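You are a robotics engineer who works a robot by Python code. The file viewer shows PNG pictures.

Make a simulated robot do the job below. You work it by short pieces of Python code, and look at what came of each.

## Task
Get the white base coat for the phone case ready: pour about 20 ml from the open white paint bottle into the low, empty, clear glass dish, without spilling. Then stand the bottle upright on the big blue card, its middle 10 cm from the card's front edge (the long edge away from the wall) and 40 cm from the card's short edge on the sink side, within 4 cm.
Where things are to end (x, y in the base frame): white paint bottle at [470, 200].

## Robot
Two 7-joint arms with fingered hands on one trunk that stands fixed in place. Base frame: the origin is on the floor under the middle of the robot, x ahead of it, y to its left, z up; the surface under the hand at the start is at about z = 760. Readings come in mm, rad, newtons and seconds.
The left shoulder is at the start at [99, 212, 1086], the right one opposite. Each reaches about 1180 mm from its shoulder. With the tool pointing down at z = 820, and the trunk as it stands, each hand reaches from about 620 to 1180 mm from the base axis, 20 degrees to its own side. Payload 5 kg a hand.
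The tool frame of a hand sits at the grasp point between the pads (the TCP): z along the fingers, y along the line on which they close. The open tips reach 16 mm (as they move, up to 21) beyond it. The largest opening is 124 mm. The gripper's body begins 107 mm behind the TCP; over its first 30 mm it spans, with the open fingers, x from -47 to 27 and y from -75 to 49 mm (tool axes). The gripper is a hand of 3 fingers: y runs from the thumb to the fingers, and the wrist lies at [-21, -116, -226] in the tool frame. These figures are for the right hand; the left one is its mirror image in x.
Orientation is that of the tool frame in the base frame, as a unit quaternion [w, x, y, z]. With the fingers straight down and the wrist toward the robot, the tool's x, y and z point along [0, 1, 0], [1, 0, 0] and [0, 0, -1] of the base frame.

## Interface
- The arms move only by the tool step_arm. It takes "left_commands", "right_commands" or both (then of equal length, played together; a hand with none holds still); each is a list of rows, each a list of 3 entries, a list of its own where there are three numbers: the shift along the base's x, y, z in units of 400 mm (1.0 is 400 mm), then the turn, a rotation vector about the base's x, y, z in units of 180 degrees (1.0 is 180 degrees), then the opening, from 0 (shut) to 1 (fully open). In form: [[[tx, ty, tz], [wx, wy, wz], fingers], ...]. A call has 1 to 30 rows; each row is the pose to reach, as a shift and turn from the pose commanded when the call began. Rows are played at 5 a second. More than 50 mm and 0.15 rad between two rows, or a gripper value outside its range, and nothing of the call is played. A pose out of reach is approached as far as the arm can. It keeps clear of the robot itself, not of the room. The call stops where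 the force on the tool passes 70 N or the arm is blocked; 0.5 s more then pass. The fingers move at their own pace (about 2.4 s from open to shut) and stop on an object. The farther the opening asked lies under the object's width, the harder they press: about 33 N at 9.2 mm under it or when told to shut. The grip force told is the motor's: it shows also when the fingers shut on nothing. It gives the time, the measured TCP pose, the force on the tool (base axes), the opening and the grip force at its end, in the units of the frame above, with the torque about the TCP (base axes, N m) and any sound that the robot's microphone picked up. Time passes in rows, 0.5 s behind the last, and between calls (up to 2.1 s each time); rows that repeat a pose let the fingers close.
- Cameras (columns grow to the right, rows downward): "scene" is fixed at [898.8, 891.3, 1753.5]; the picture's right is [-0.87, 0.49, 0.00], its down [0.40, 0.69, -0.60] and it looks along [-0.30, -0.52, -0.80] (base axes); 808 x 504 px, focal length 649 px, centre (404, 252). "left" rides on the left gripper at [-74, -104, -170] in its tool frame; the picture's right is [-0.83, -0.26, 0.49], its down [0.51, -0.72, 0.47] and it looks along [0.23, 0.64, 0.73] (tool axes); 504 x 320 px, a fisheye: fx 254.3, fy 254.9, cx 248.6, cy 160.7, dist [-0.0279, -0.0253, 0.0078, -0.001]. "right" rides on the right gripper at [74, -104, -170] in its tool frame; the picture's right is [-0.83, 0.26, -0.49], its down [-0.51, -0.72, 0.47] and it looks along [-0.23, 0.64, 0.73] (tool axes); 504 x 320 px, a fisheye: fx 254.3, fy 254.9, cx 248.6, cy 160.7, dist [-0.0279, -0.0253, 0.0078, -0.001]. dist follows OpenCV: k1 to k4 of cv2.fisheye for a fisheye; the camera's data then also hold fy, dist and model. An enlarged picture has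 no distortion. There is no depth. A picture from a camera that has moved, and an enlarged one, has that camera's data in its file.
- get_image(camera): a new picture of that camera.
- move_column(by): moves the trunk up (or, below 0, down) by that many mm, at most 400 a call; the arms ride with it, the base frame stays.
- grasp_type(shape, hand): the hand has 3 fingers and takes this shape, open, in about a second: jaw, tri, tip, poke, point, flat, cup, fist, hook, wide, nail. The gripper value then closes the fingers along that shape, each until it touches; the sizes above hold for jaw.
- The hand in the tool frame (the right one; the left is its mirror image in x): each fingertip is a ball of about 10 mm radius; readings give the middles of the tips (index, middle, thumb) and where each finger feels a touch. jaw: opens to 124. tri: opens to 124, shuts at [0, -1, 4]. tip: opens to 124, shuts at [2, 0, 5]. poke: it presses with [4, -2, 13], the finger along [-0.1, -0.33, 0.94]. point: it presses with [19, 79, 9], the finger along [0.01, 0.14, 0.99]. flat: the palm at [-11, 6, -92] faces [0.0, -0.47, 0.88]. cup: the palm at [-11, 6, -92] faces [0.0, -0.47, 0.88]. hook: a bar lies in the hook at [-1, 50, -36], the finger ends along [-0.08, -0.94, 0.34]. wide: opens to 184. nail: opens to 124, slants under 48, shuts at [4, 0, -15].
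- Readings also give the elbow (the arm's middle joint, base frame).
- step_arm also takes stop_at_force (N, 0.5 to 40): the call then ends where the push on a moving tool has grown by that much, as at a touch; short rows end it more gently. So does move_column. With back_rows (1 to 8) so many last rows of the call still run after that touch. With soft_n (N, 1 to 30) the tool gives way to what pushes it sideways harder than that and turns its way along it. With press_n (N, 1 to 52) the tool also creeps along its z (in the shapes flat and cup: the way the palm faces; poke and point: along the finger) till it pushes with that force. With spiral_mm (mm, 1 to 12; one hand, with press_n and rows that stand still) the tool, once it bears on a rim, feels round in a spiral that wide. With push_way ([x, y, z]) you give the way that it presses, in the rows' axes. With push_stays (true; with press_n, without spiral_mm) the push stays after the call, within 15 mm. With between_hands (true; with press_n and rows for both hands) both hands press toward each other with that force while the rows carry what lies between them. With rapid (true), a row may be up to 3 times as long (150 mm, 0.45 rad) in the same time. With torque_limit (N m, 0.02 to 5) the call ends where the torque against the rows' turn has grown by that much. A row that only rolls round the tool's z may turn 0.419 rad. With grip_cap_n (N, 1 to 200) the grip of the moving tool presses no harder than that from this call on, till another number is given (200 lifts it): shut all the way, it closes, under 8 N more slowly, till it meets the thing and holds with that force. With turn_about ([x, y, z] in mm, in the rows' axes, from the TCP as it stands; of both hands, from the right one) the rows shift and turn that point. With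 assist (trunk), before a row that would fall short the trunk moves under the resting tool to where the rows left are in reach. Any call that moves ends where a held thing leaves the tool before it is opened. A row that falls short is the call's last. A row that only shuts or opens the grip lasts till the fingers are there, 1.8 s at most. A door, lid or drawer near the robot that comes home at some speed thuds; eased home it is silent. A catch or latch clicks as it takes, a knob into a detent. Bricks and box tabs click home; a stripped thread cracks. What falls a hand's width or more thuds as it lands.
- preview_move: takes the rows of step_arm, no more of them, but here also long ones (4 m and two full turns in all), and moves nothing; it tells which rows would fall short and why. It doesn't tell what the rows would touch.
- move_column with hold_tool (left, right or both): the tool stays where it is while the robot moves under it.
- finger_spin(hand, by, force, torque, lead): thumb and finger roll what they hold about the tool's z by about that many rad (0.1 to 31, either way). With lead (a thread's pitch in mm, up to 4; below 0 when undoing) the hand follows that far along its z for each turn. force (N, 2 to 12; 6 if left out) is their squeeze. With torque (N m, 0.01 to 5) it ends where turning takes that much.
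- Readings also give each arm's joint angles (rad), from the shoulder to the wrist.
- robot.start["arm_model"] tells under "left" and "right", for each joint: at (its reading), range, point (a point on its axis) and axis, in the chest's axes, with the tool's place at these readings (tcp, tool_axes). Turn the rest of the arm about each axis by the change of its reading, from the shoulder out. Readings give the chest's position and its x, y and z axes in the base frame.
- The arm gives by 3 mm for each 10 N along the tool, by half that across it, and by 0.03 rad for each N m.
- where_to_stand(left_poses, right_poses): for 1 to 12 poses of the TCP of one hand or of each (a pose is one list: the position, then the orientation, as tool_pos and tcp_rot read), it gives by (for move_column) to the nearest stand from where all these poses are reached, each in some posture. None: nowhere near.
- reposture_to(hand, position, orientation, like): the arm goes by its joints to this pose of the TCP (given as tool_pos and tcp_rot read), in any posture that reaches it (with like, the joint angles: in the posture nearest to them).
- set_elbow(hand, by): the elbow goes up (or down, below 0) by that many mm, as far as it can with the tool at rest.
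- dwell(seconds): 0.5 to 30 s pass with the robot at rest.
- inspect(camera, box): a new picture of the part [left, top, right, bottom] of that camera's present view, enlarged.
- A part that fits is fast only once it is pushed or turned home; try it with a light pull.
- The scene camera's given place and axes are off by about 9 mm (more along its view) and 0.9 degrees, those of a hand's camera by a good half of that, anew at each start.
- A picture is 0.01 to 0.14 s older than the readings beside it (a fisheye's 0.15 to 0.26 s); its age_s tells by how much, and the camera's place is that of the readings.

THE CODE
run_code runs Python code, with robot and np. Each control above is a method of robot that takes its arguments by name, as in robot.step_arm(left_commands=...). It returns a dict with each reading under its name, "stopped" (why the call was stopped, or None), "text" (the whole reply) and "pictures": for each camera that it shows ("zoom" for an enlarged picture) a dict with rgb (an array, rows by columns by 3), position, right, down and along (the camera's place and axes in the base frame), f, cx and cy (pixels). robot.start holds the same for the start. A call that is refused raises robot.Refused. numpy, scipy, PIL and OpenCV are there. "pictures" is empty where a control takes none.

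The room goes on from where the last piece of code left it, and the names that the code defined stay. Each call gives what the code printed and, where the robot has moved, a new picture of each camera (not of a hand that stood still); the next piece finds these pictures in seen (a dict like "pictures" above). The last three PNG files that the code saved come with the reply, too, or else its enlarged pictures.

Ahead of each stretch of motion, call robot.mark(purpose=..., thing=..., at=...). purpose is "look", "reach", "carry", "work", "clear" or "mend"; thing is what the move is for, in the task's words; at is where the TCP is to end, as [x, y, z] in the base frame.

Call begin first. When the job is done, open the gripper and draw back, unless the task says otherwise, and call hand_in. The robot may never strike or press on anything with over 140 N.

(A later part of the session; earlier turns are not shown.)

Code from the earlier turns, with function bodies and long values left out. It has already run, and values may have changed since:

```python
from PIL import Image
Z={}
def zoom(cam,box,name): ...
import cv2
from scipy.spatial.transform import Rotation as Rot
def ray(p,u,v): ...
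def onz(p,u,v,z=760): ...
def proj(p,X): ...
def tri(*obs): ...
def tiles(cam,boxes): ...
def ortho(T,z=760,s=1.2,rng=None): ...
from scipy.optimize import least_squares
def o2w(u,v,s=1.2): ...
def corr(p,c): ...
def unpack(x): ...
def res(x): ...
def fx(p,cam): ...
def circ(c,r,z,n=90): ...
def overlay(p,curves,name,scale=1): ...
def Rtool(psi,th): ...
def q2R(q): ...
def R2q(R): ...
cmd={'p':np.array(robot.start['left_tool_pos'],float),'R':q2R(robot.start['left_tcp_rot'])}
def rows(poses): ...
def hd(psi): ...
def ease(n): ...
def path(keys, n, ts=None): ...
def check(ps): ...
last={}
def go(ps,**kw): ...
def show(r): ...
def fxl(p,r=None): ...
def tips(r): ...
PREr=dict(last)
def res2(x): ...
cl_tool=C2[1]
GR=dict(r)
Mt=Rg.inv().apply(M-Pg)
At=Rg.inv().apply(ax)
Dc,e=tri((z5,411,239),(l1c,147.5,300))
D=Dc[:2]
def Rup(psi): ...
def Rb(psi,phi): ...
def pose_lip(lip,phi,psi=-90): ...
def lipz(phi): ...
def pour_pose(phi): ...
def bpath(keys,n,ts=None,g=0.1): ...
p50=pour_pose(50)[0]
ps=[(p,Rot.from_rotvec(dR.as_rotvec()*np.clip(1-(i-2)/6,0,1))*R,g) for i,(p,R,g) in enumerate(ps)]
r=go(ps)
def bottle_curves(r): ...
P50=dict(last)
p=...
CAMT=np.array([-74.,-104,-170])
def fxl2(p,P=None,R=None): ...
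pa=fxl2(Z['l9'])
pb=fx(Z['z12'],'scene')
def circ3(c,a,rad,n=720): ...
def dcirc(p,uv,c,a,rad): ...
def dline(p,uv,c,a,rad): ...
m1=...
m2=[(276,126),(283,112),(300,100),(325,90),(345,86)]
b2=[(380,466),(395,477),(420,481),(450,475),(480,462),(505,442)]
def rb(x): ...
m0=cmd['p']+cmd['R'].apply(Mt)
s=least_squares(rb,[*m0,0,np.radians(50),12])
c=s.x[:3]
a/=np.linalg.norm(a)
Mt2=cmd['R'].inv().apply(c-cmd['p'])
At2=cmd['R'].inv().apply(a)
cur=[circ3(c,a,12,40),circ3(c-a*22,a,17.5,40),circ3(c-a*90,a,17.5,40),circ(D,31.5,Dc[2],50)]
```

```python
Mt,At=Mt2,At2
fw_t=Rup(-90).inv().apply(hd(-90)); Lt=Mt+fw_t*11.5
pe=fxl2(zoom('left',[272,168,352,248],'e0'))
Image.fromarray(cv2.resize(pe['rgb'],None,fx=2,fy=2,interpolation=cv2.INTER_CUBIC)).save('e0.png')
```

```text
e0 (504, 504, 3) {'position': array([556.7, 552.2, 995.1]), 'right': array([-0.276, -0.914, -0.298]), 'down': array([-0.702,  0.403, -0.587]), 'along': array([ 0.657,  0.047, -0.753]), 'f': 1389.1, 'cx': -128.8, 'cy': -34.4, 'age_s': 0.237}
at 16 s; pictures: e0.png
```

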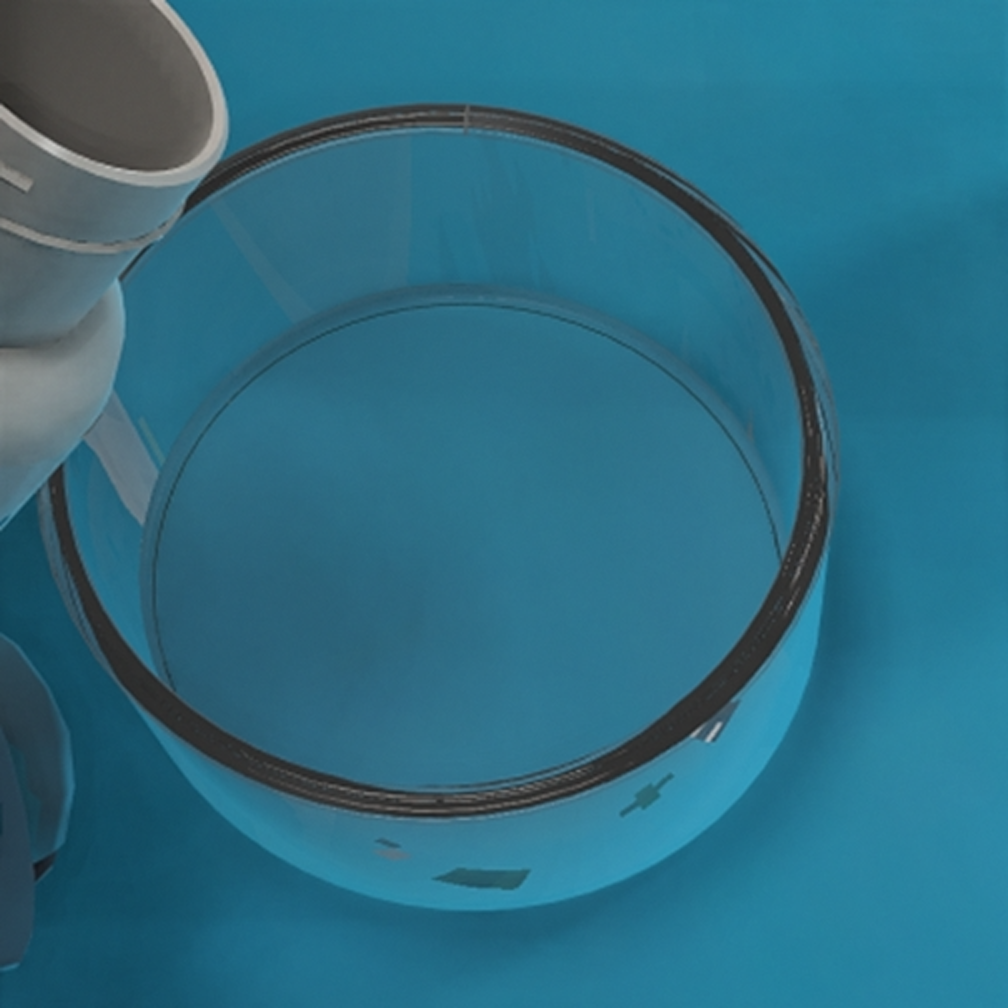

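```python
up=np.array([0,0,1.])
def h2(l): return [((u-0.5)/2,(v-0.5)/2) for u,v in l]
rim_out=h2([(440,103),(600,135),(720,205),(800,300),(841,450),(815,600),(720,722),(600,790),(440,818),(280,790),(140,708),(60,600),(39,500),(300,122)])
rim_in=h2([(440,131),(580,157),(690,222),(770,320),(801,440),(785,560),(700,685),(580,762),(440,786),(300,765),(170,690),(85,570),(66,480),(300,149)])
fl_dark=h2([(460,304),(600,333),(700,402),(765,500),(781,555),(330,329),(230,398),(170,495),(154,590),(172,690)])
fl_out=h2([(455,284),(600,313),(715,393),(300,322),(200,405),(150,510),(140,600)])
bot=h2([(480,910),(350,890),(240,832),(620,882),(740,798),(805,690)])
s=least_squares(lambda x:[dcirc(pe,uv,np.array([x[0],x[1],Dc[2]-0.5]),up,x[2]) for uv in rim_out]+[dcirc(pe,uv,np.array([x[0],x[1],Dc[2]-0.5]),up,x[3]) for uv in rim_in],[*D,32,29]); print('rim',s.x,np.abs(s.fun).max())
De=s.x[:2]
for n,pts in (('dark',fl_dark),('out',fl_out),('bot',bot)):
    s=least_squares(lambda x:[dcirc(pe,uv,np.array([De[0],De[1],x[0]]),up,x[1]) for uv in pts],[763,27]); print(n,s.x,np.abs(s.fun).max())
# bottle contents against tilt
hs=np.arange(1.5,91.5,0.25); rs=np.interp(hs,[0,69,72,74,75.5,92],[16.4,16.4,15.5,13.5,10.9,10.9])
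def held(phi,head=0):
    ph=np.radians(phi); t=(10.9-((91.5-hs)*np.cos(ph)+head)/np.sin(ph)); x=np.clip(t/rs,-1,1)
    return float((rs**2*(np.arccos(x)-x*np.sqrt(1-x*x))).sum()*0.25/1000)
for ph in range(50,95,3): print(ph,round(held(ph),1),round(held(ph,2),1))
```

```text
rim [661.537 538.189  31.998  29.287] 0.41800673080822615
dark [760.469  27.224] 0.3491224247696953
out [762.642  28.092] 0.2712499447456556
bot [762.517  30.358] 0.1783139965353257
50 61.3 63.0
53 60.2 62.1
56 58.9 60.9
59 57.3 59.6
62 55.4 58.0
65 53.1 56.0
68 50.1 53.4
71 46.2 50.1
74 40.8 45.6
77 34.3 39.4
80 27.5 32.7
83 20.7 25.8
86 14.3 19.0
89 8.4 12.7
92 3.6 7.2
at 16 s; pictures: none, as the robot has not moved
```

```python
LX,LY=661.5,541.5
phi_now=47.6
def tilt(to,n,hold=0,blend=False):
    global phi_now
    ps=[pour_pose(phi_now+(to-phi_now)*e) for e in ease(n)]
    if blend:
        p0,Ra,_=pour_pose(phi_now); dp=cmd['p']-p0; dR=(cmd['R']*Ra.inv()).as_rotvec()
        ps=[(p+dp*(1-e),Rot.from_rotvec(dR*(1-e))*R,g) for (p,R,g),e in zip(ps,ease(n))]
    ps+=[ps[-1]]*hold
    r=go(ps); phi_now=to; return r
def look(name):
    p=fxl2(robot.inspect(camera='left',box=[250,145,360,255])['pictures']['zoom']); Z[name]=p
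    Image.fromarray(cv2.resize(p['rgb'],None,fx=2,fy=2,interpolation=cv2.INTER_CUBIC)).save(name+'.png'); return p
robot.mark(purpose='work',thing='white paint bottle',at=list(map(float,pour_pose(80)[0])))
r=tilt(64,9,blend=True); show(r); look('p1');
```

```text
time: 18.2
left_tool_pos: [660.5, 588.5, 808.4]
left_tcp_rot: [-0.021, 0.713, 0.7, 0.024]
left_wrist_force: [-0.1, 0.0, -0.6]
left_wrist_torque: [0.0, 0.02, -0.04]
left_finger_gap: 29.4
left_grip_force: 13.7
left_shape: jaw
left_fingertips: [[-7.8, 21.2, 3.9], [15.0, 26.2, 5.3], [0.4, -23.3, 3.3]]
left_touch: [[-5.9, 15.6, 0.8], [13.9, 17.4, 5.6], [0.0, -15.5, 2.3]]
left_joint angles: [-0.253, 1.503, 0.805, 1.913, 1.227, -0.908, 0.356]
left_elbow: [107.7, 693.8, 1063.5]
left joints allow a turn about the tool's z of: [3.316, -2.618]
trunk travel left (down, up): [-275.0, 288.0]
chest position: [81.9, 0.5, 1098.6]
chest axes: [[0.8073, 0.0, -0.5902], [0.0, 1.0, 0.0], [0.5902, 0.0, 0.8073]]
at 18 s; pictures: scene, left, p1.png
```

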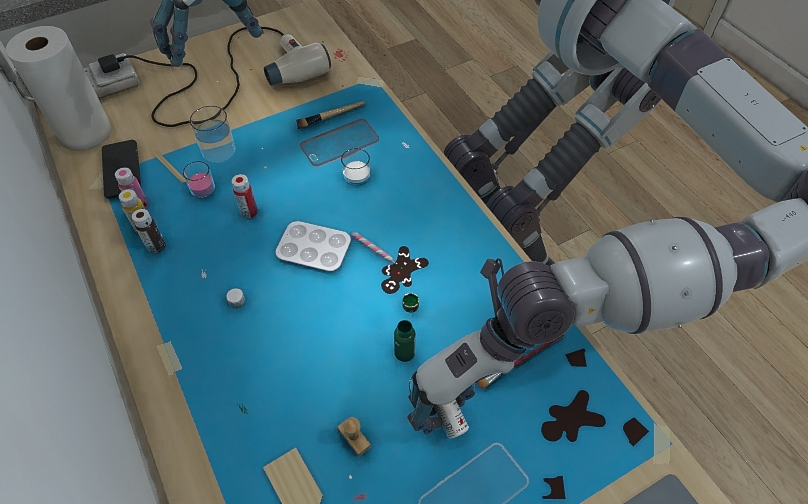

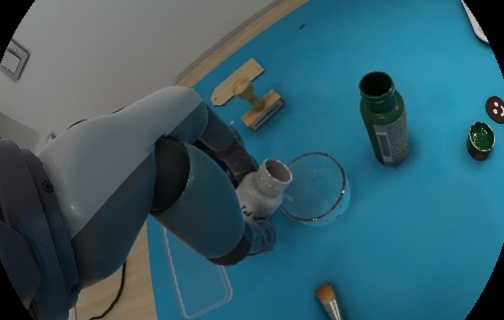

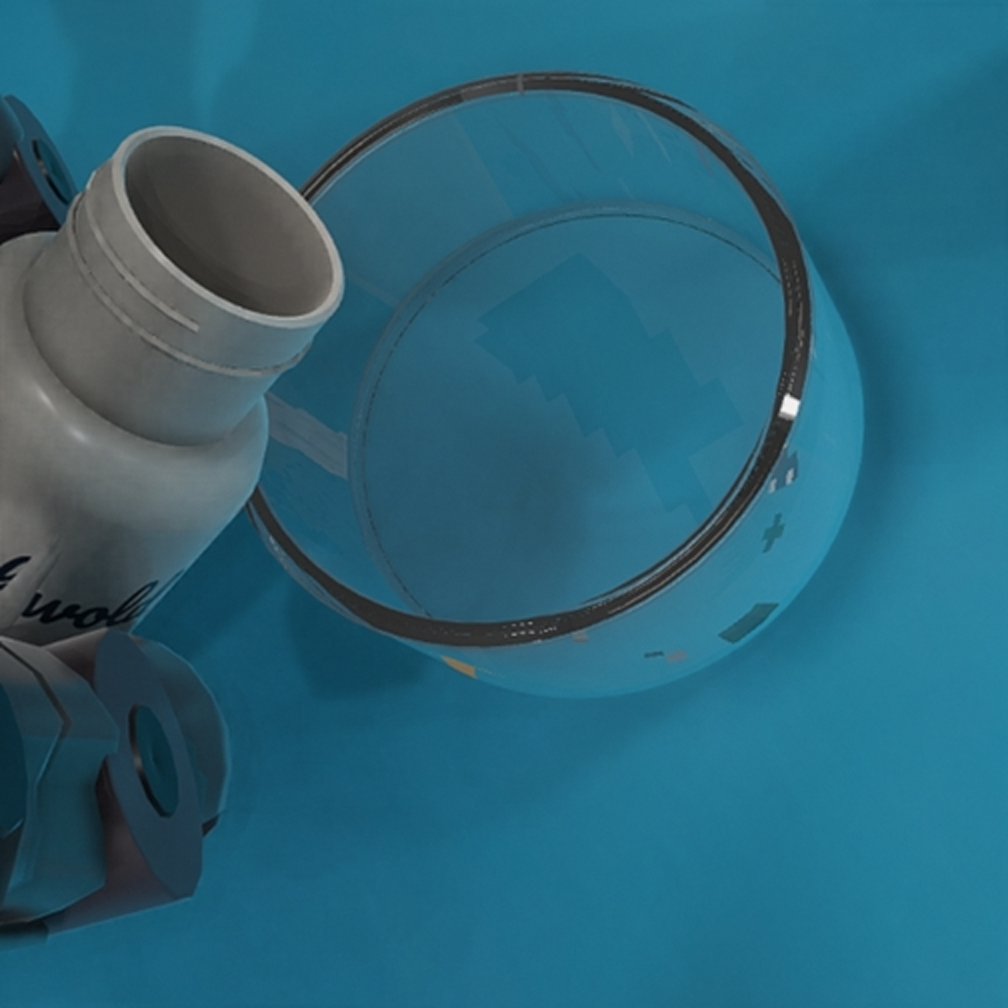

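```python
r=tilt(75,8); show(r); look('p2');
```

```text
time: 22.3
left_tool_pos: [657.0, 590.1, 804.6]
left_tcp_rot: [-0.089, 0.707, 0.696, 0.091]
left_wrist_force: [-0.4, -0.5, 0.4]
left_wrist_torque: [-0.01, 0.0, 0.01]
left_finger_gap: 29.4
left_grip_force: 13.9
left_shape: jaw
left_fingertips: [[-7.8, 21.2, 3.9], [15.0, 26.2, 5.3], [0.4, -23.3, 3.3]]
left_touch: [[-6.5, 15.7, 0.7], [14.0, 18.3, 5.0], [-0.6, -15.5, 2.0]]
left_joint angles: [-0.264, 1.534, 0.784, 1.986, 0.991, -0.979, 0.469]
left_elbow: [119.5, 690.1, 1074.7]
left joints allow a turn about the tool's z of: [3.491, -2.443]
trunk travel left (down, up): [-275.0, 288.0]
chest position: [81.8, 0.6, 1098.7]
chest axes: [[0.8074, 0.0, -0.59], [0.0, 1.0, -0.0001], [0.59, 0.0001, 0.8074]]
at 22 s; pictures: scene, left, p2.png
```

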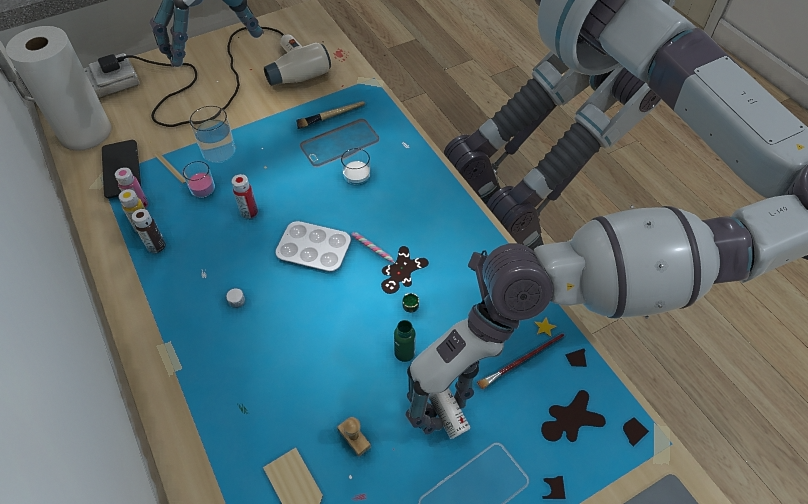

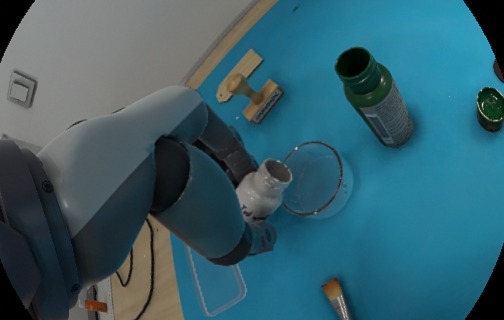

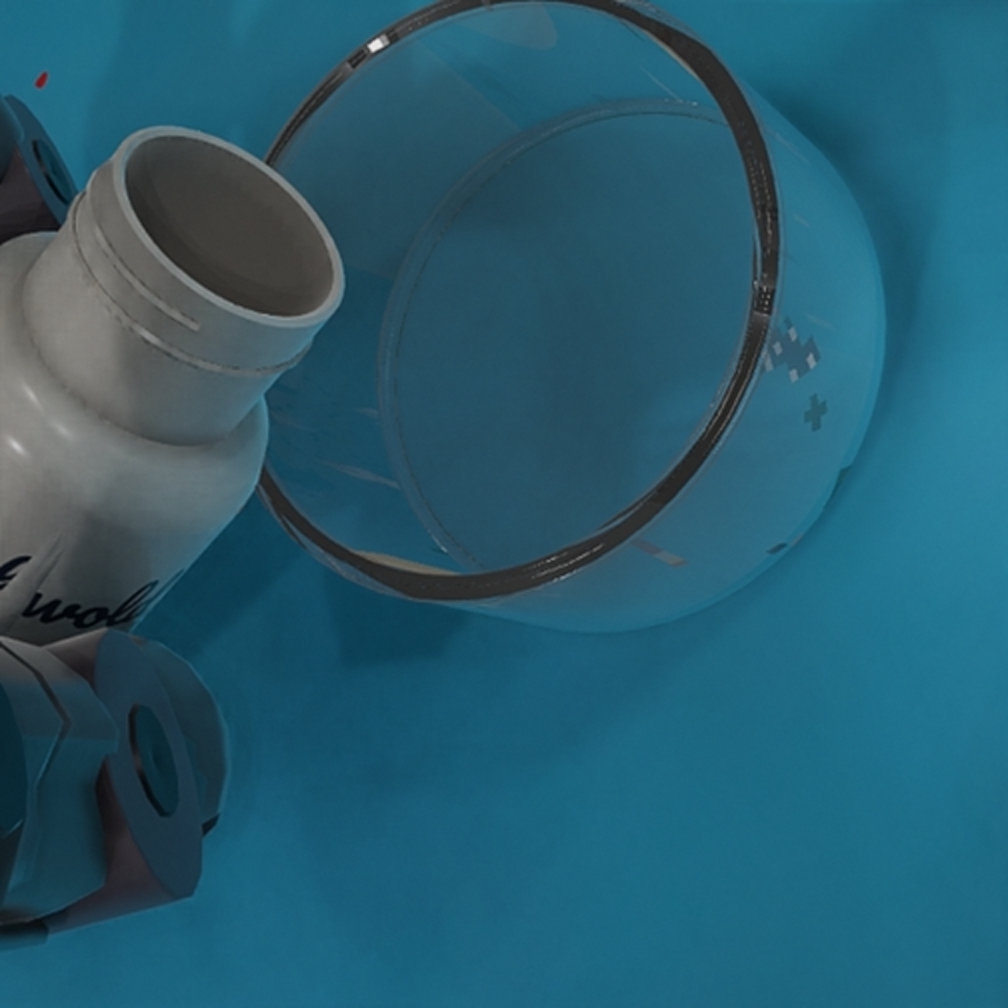

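```python
def look(name,box=[250,125,360,235]):
    p=fxl2(robot.inspect(camera='left',box=box)['pictures']['zoom']); Z[name]=p
    Image.fromarray(cv2.resize(p['rgb'],None,fx=2,fy=2,interpolation=cv2.INTER_CUBIC)).save(name+'.png'); return p
r=tilt(80,5); show(r); look('p3');
```

```text
time: 25.6
left_tool_pos: [658.8, 590.6, 807.3]
left_tcp_rot: [-0.119, 0.703, 0.691, 0.123]
left_wrist_force: [0.8, 0.0, 0.0]
left_wrist_torque: [-0.01, 0.0, -0.01]
left_finger_gap: 29.4
left_grip_force: 14.0
left_shape: jaw
left_fingertips: [[-7.8, 21.2, 3.9], [15.0, 26.2, 5.3], [0.4, -23.3, 3.3]]
left_touch: [[-5.4, 15.1, 1.0], [14.3, 17.9, 5.2], [-0.5, -14.5, 2.0]]
left_joint angles: [-0.267, 1.555, 0.773, 2.014, 0.897, -1.023, 0.51]
left_elbow: [129.1, 689.6, 1079.6]
left joints allow a turn about the tool's z of: [3.491, -2.269]
trunk travel left (down, up): [-275.0, 288.0]
chest position: [81.9, 0.5, 1098.7]
chest axes: [[0.8073, 0.0, -0.5901], [0.0, 1.0, 0.0], [0.5901, 0.0, 0.8073]]
at 26 s; pictures: scene, left, p3.png
```

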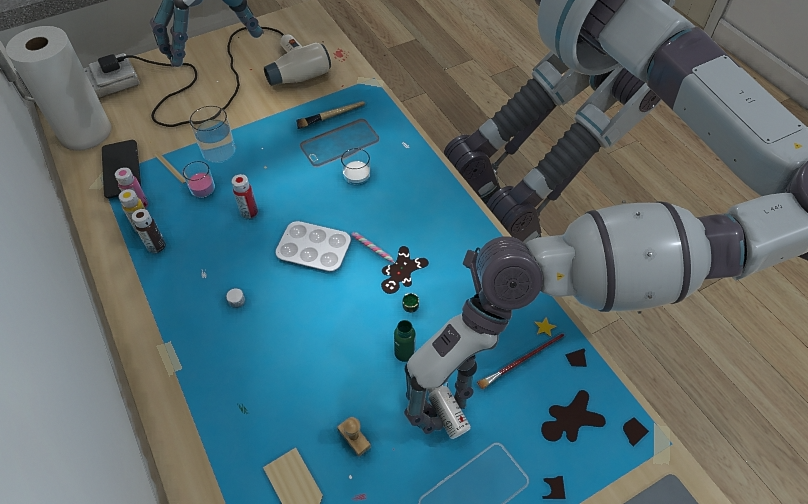

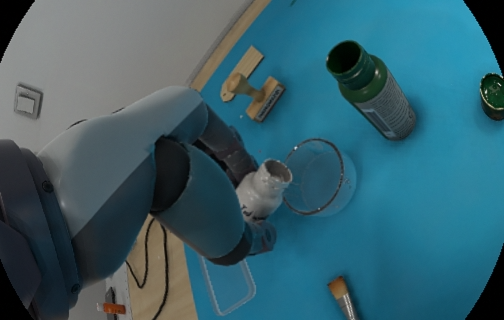

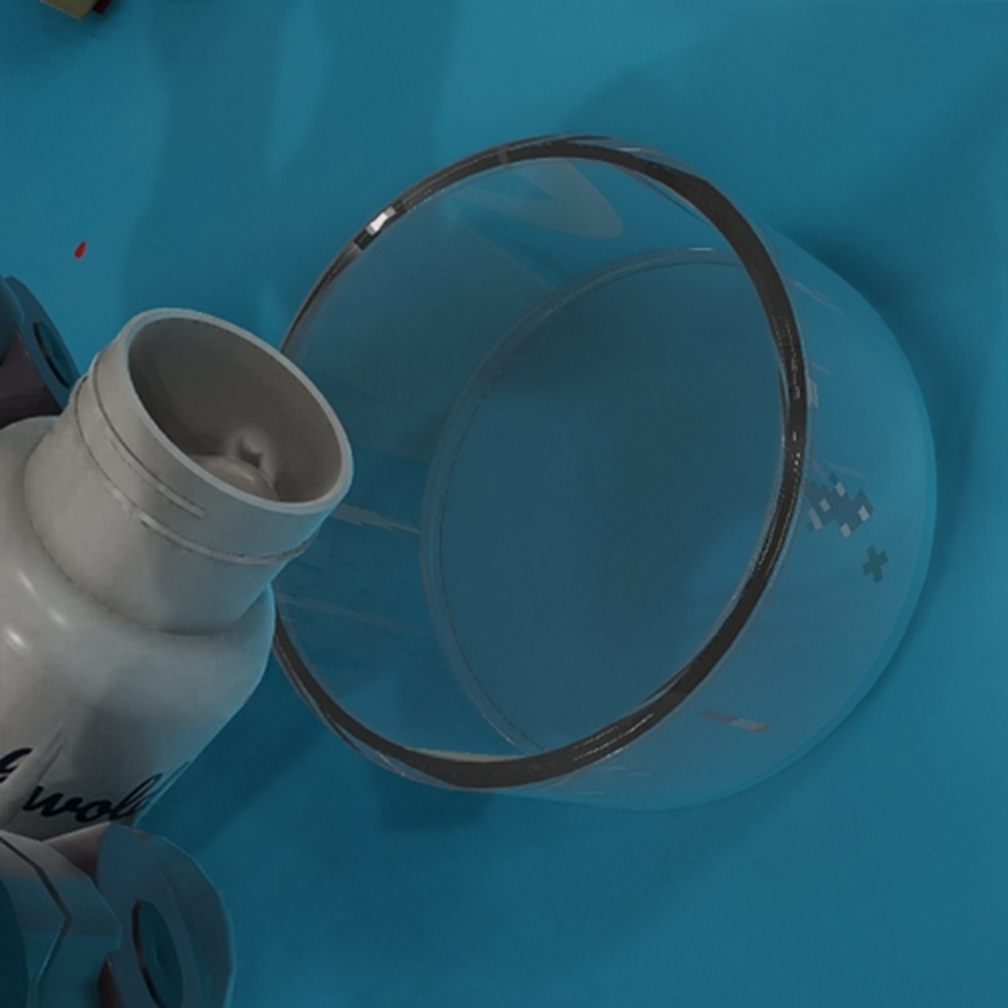

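```python
r=tilt(85,5); show(r); look('p4');
```

```text
time: 29.0
left_tool_pos: [658.3, 590.4, 809.9]
left_tcp_rot: [-0.149, 0.698, 0.684, 0.151]
left_wrist_force: [-0.3, -0.2, -1.3]
left_wrist_torque: [0.04, 0.01, 0.02]
left_finger_gap: 29.4
left_grip_force: 14.0
left_shape: jaw
left_fingertips: [[-7.8, 21.2, 3.9], [15.0, 26.2, 5.3], [0.4, -23.3, 3.3]]
left_touch: [[-5.6, 14.7, 1.0], [14.0, 18.8, 4.9], [0.0, -15.6, 1.5]]
left_joint angles: [-0.272, 1.578, 0.761, 2.044, 0.81, -1.072, 0.548]
left_elbow: [139.0, 692.5, 1081.9]
left joints allow a turn about the tool's z of: [3.491, -2.269]
trunk travel left (down, up): [-275.0, 288.0]
chest position: [81.8, 0.5, 1098.7]
chest axes: [[0.8074, 0.0, -0.5901], [0.0, 1.0, 0.0], [0.5901, 0.0, 0.8074]]
at 29 s; pictures: scene, left, p4.png
```

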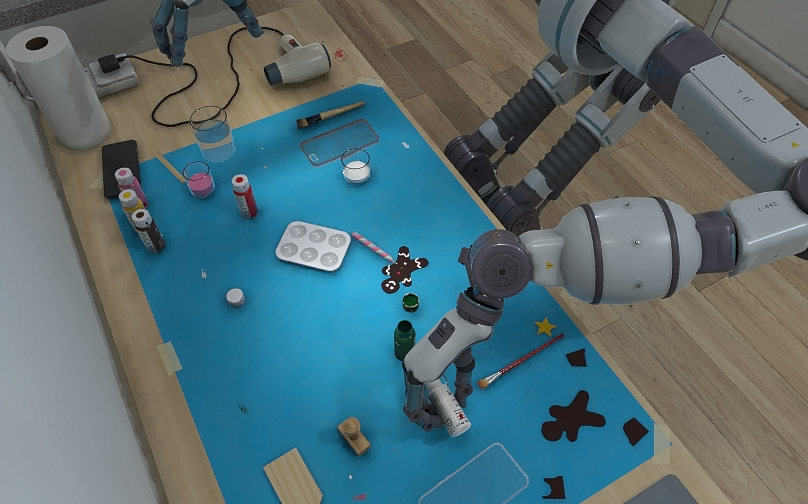

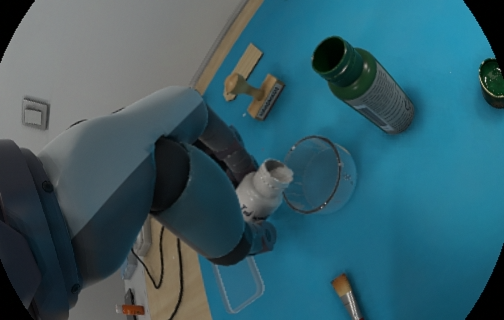

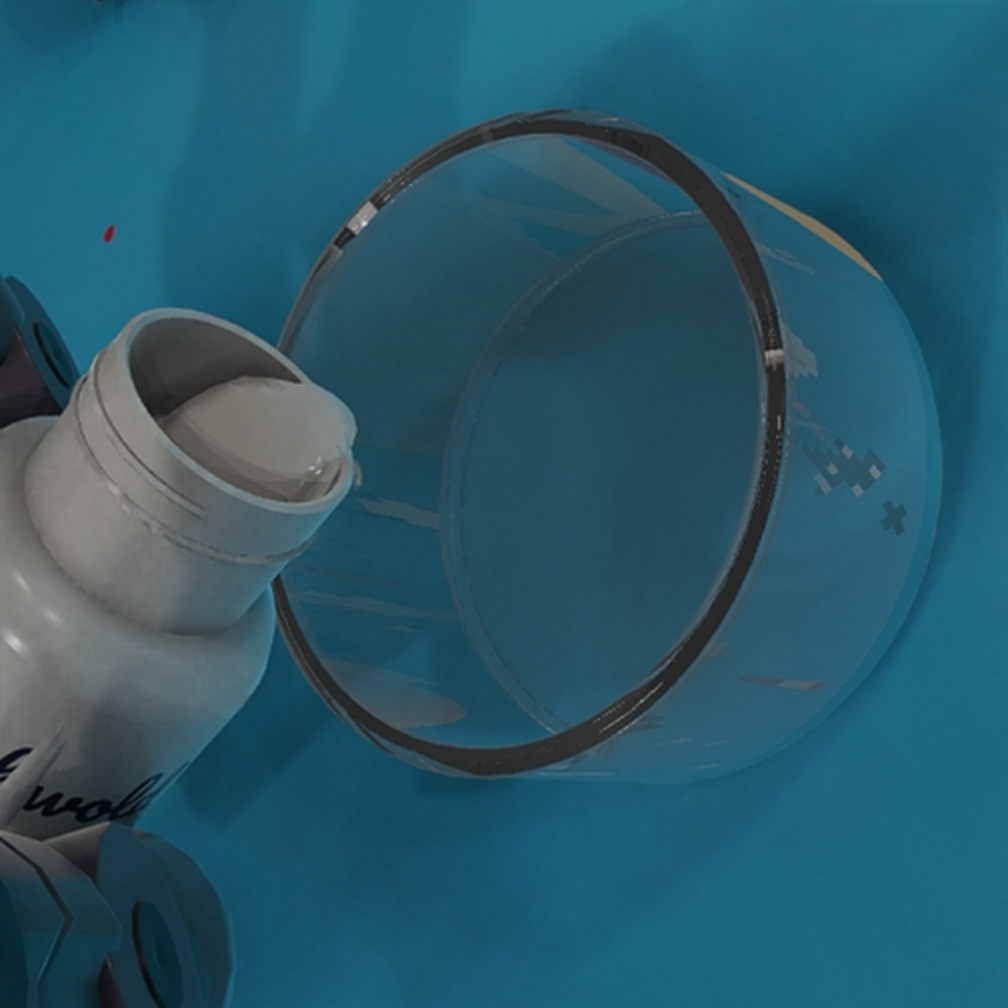

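```python
look('p5');
r=tilt(88,4); show(r); look('p6');
```

```text
time: 33.0
left_tool_pos: [658.2, 591.1, 812.8]
left_tcp_rot: [-0.165, 0.693, 0.681, 0.169]
left_wrist_force: [-1.1, -0.3, 0.2]
left_wrist_torque: [0.05, -0.03, 0.03]
left_finger_gap: 29.4
left_grip_force: 13.8
left_shape: jaw
left_fingertips: [[-7.8, 21.2, 3.9], [14.6, 25.5, 4.9], [0.4, -23.3, 3.3]]
left_touch: [[-6.4, 14.7, 1.3], [14.2, 17.6, 4.7], [0.0, -14.2, 2.5]]
left_joint angles: [-0.274, 1.588, 0.754, 2.061, 0.756, -1.098, 0.567]
left_elbow: [141.9, 691.3, 1088.5]
left joints allow a turn about the tool's z of: [3.665, -2.269]
trunk travel left (down, up): [-275.0, 288.0]
chest position: [81.9, 0.6, 1098.6]
chest axes: [[0.8073, 0.0, -0.5901], [0.0, 1.0, -0.0001], [0.5901, 0.0, 0.8073]]
at 33 s; pictures: scene, left, p5.png, p6.png
```

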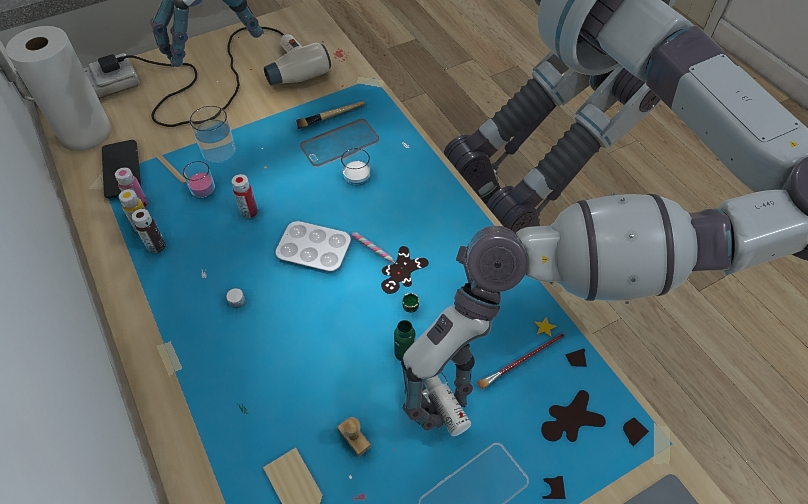

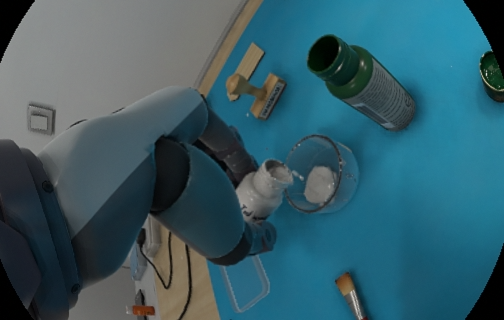

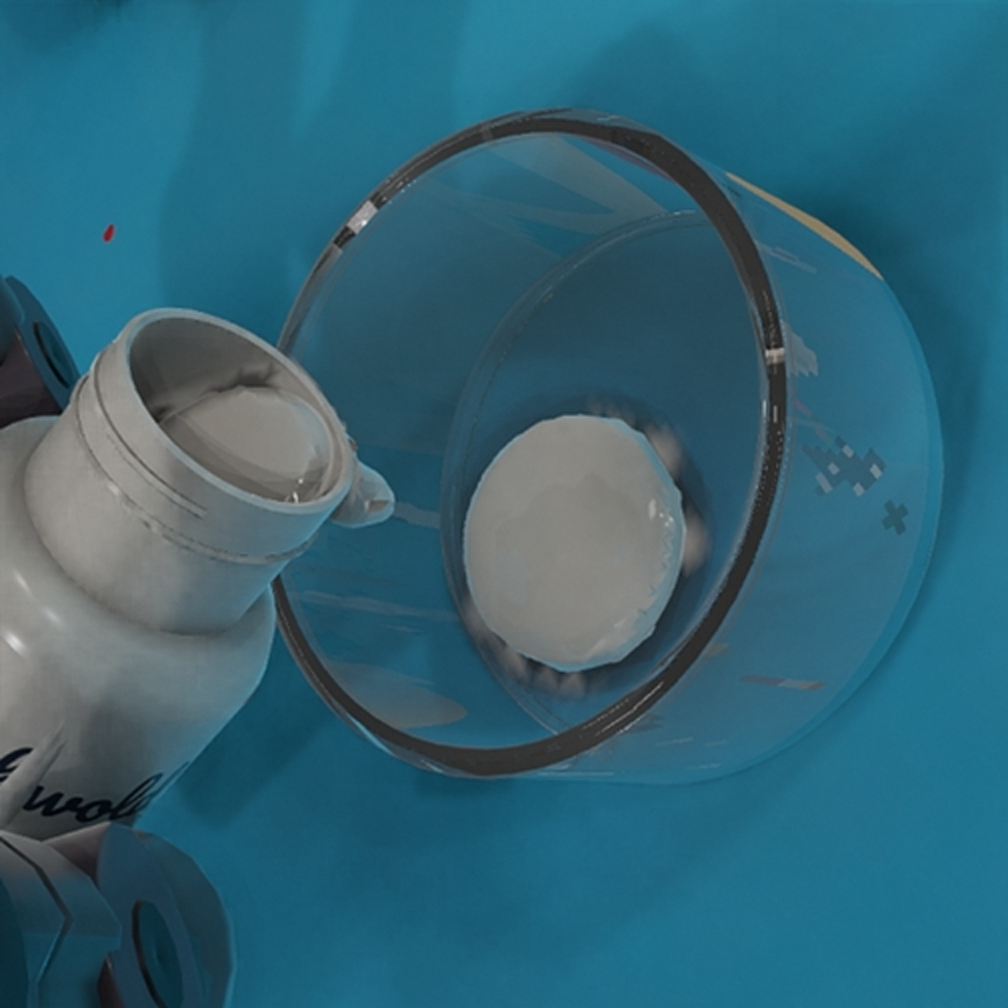

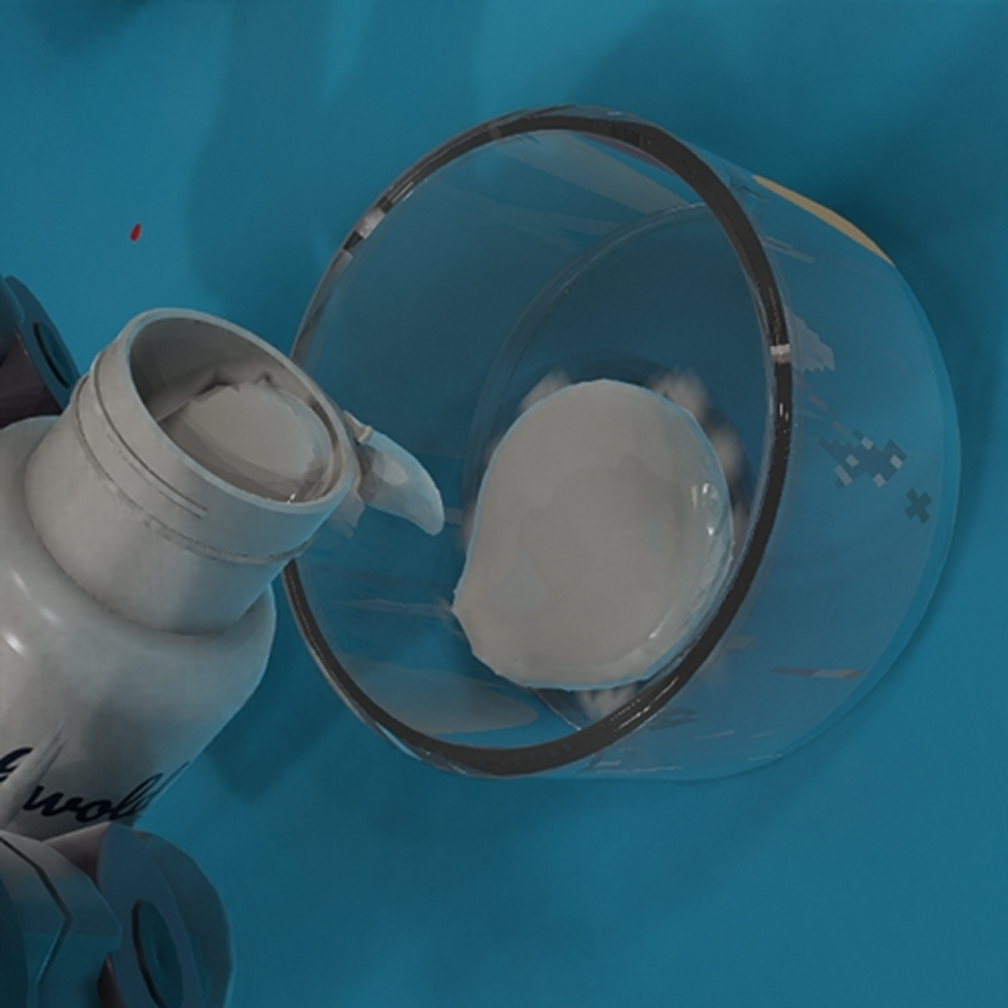

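```python
look('p7')
LY=534.5
r=tilt(90,5,blend=True); print(r['time']); look('p8');
p=fx(zoom('scene',[400,360,470,430],'s8'),'scene')
for n,pts in (('p5',[(465,540),(580,415),(685,540),(570,670)]),('p6',[(455,600),(600,380),(733,540),(580,690)])):
    print(n,[onz(Z[n],u/2,v/2,766).round(1).tolist() for u,v in pts])
```

```text
37.4
s8 (504, 808, 3) {'position': array([ 898.8,  891.3, 1753.5]), 'right': array([-0.869,  0.495,  0.   ]), 'down': array([ 0.395,  0.694, -0.601]), 'along': array([-0.297, -0.523, -0.799]), 'f': 4676.0, 'cx': 180.8, 'cy': -777.6, 'age_s': 0.087}
p5 [[669.7, 559.9, 766.0], [671.1, 540.5, 766.0], [652.2, 538.0, 766.0], [649.7, 556.3, 766.0]]
p6 [[667.2, 567.6, 766.0], [673.8, 538.5, 766.0], [649.9, 535.6, 766.0], [649.0, 559.0, 766.0]]
at 38 s; pictures: scene, left, p7.png, p8.png, s8.png
```

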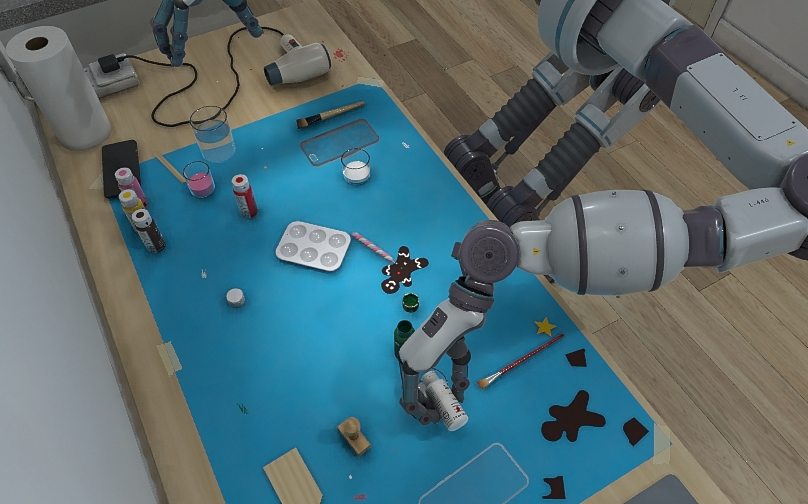

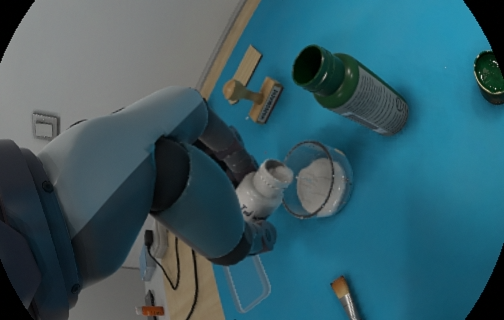

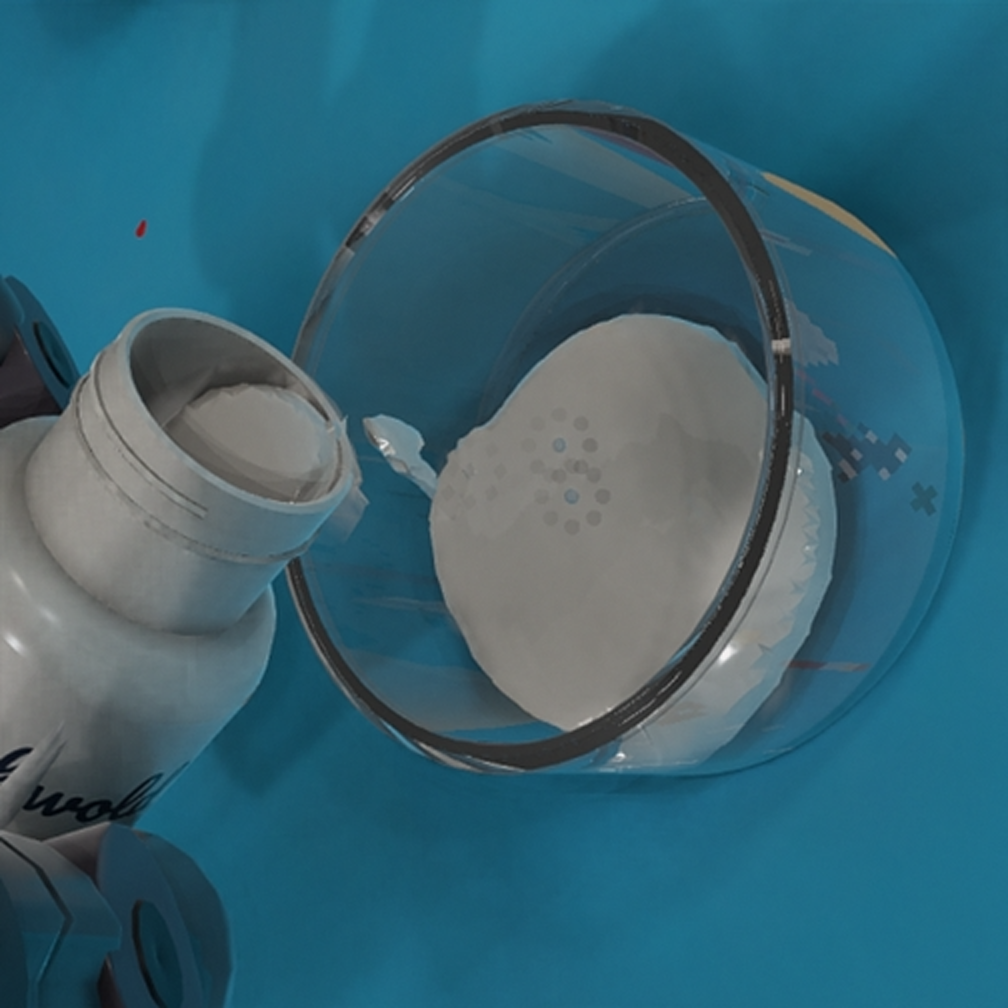

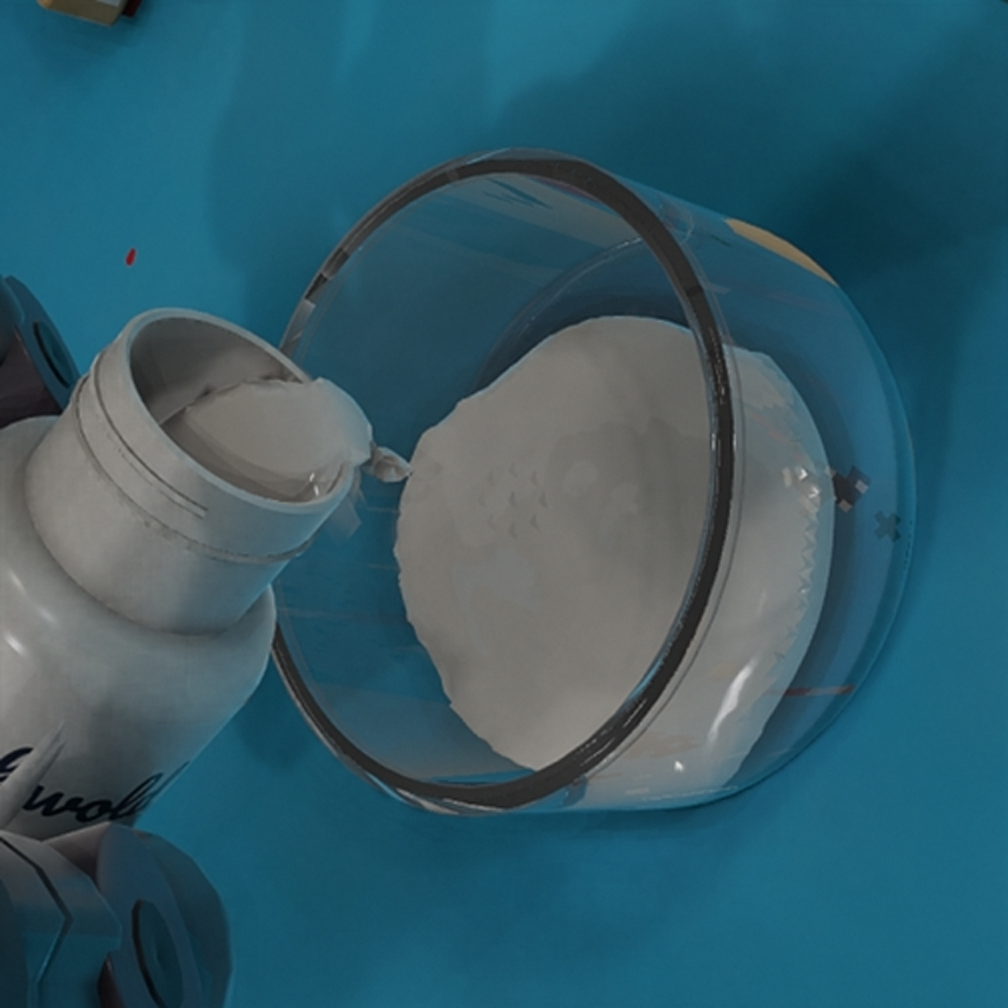

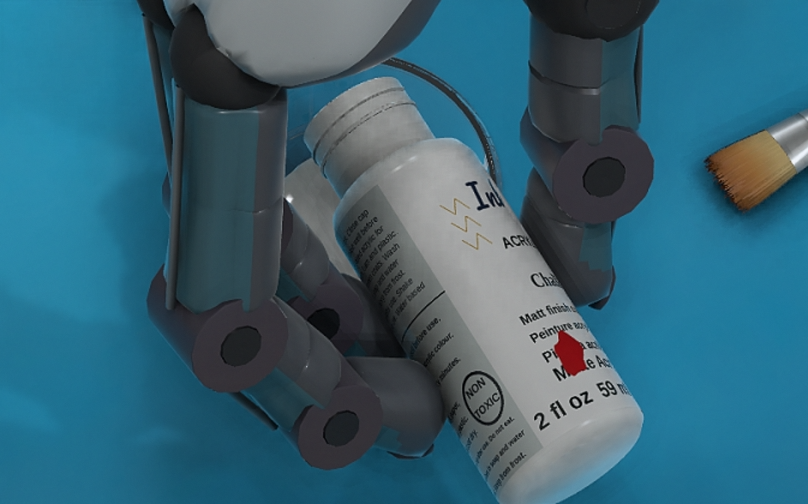

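```python
def rin(z): return 28.1+(z-762.6)*(29.3-28.1)/(788-762.6)
def wallpts(ang,z): 
    a=np.radians(ang); return np.stack([De[0]+rin(z)*np.cos(a),De[1]+rin(z)*np.sin(a),z],1)
def level(p):
    im=cv2.GaussianBlur(p['rgb'],(3,3),0).astype(float); ratio=(im[...,0]/(im[...,2]+1)).astype(np.float32)
    zs=np.arange(758,782,0.1); out={}
    for ang in range(-30,131,20):
        uv=proj(p,wallpts(ang,zs)).astype(np.float32)
        v=cv2.remap(ratio,uv[None,:,0],uv[None,:,1],cv2.INTER_LINEAR)[0]
        w=v>0.82
        if not w[:45].any(): out[ang]=None; continue
        i=np.argmax(w); j=i+np.argmin(w[i:]); out[ang]=round(float(zs[j]),1)
    return out
def lookl(name):
    p=look(name); cur=[circ(De,32,788,60),circ(De,28.1,762.6,60),circ(De,28.5,770.7,60)]
    overlay(p,cur,name,2); print(name,level(p)); return p
print('p7',level(Z['p7'])); print('p8',level(Z['p8']))
lookl('p9');
```

```text
p7 {-30: None, -10: None, 10: None, 30: 759.5, 50: 767.4, 70: 769.3, 90: 769.0, 110: 769.5, 130: 762.4}
p8 {-30: 760.5, -10: None, 10: 758.6, 30: 766.1, 50: 771.2, 70: 772.4, 90: 771.6, 110: 773.6, 130: 775.4}
p9 {-30: 763.6, -10: 762.5, 10: 769.6, 30: 772.1, 50: 769.0, 70: 773.5, 90: 773.6, 110: 774.9, 130: 776.7}
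at 40 s; pictures: p9.png
```

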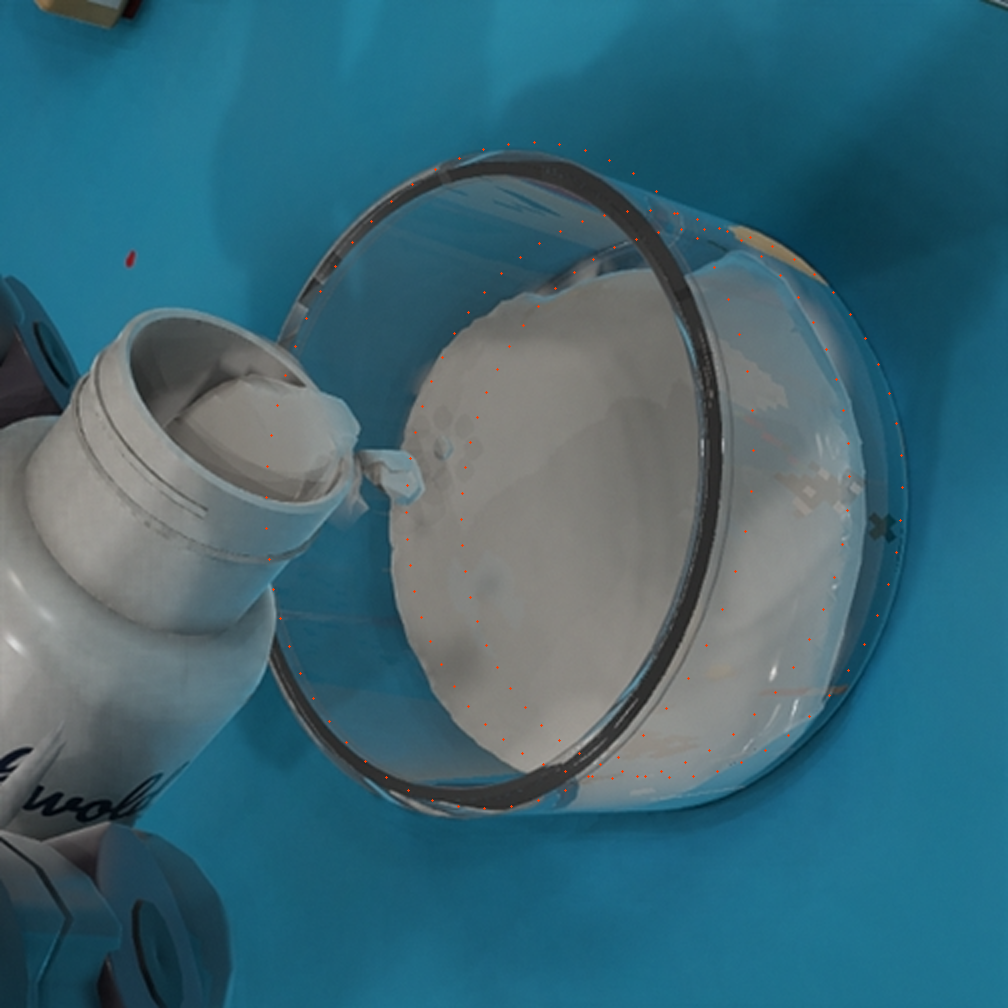

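```python
look('p10')
_lipz=lipz
def lipz(phi): return _lipz(phi)+3
LY=536
robot.mark(purpose='work',thing='white paint bottle',at=list(map(float,pour_pose(58)[0])))
r=tilt(58,7,blend=True); show(r)
def fitcam(p,pts_out,pts_in):
    def f(x):
        q=dict(p); q['position']=p['position']+x
        c=np.array([*De,Dc[2]-0.5])
        return [dcirc(q,uv,c,up,32) for uv in pts_out]+[dcirc(q,uv,c,up,29.29) for uv in pts_in]+list(x*0.1)
    s=least_squares(f,[0,0,0]); q=dict(p); q['position']=p['position']+s.x; print('cam shift',s.x,np.abs(s.fun).max()); return q
look('p11',[255,150,365,260]);
```

```text
time: 44.4
left_tool_pos: [658.0, 580.0, 813.4]
left_tcp_rot: [0.016, 0.71, 0.704, -0.012]
left_wrist_force: [-0.2, 0.0, 0.1]
left_wrist_torque: [-0.05, 0.02, 0.0]
left_finger_gap: 29.4
left_grip_force: 13.9
left_shape: jaw
left_fingertips: [[-7.8, 21.2, 3.9], [14.7, 24.9, 3.9], [0.4, -23.3, 3.3]]
left_touch: [[-5.3, 15.0, 1.2], [14.2, 18.4, 4.7], [0.3, -14.4, 2.2]]
left_joint angles: [-0.202, 1.492, 0.771, 1.885, 1.351, -0.89, 0.318]
left_elbow: [107.6, 689.4, 1059.4]
left joints allow a turn about the tool's z of: [3.142, -2.618]
trunk travel left (down, up): [-275.0, 288.0]
chest position: [82.0, 0.5, 1098.6]
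chest axes: [[0.8073, 0.0001, -0.5902], [-0.0001, 1.0, 0.0], [0.5902, 0.0001, 0.8073]]
at 44 s; pictures: scene, left, p10.png, p11.png
```

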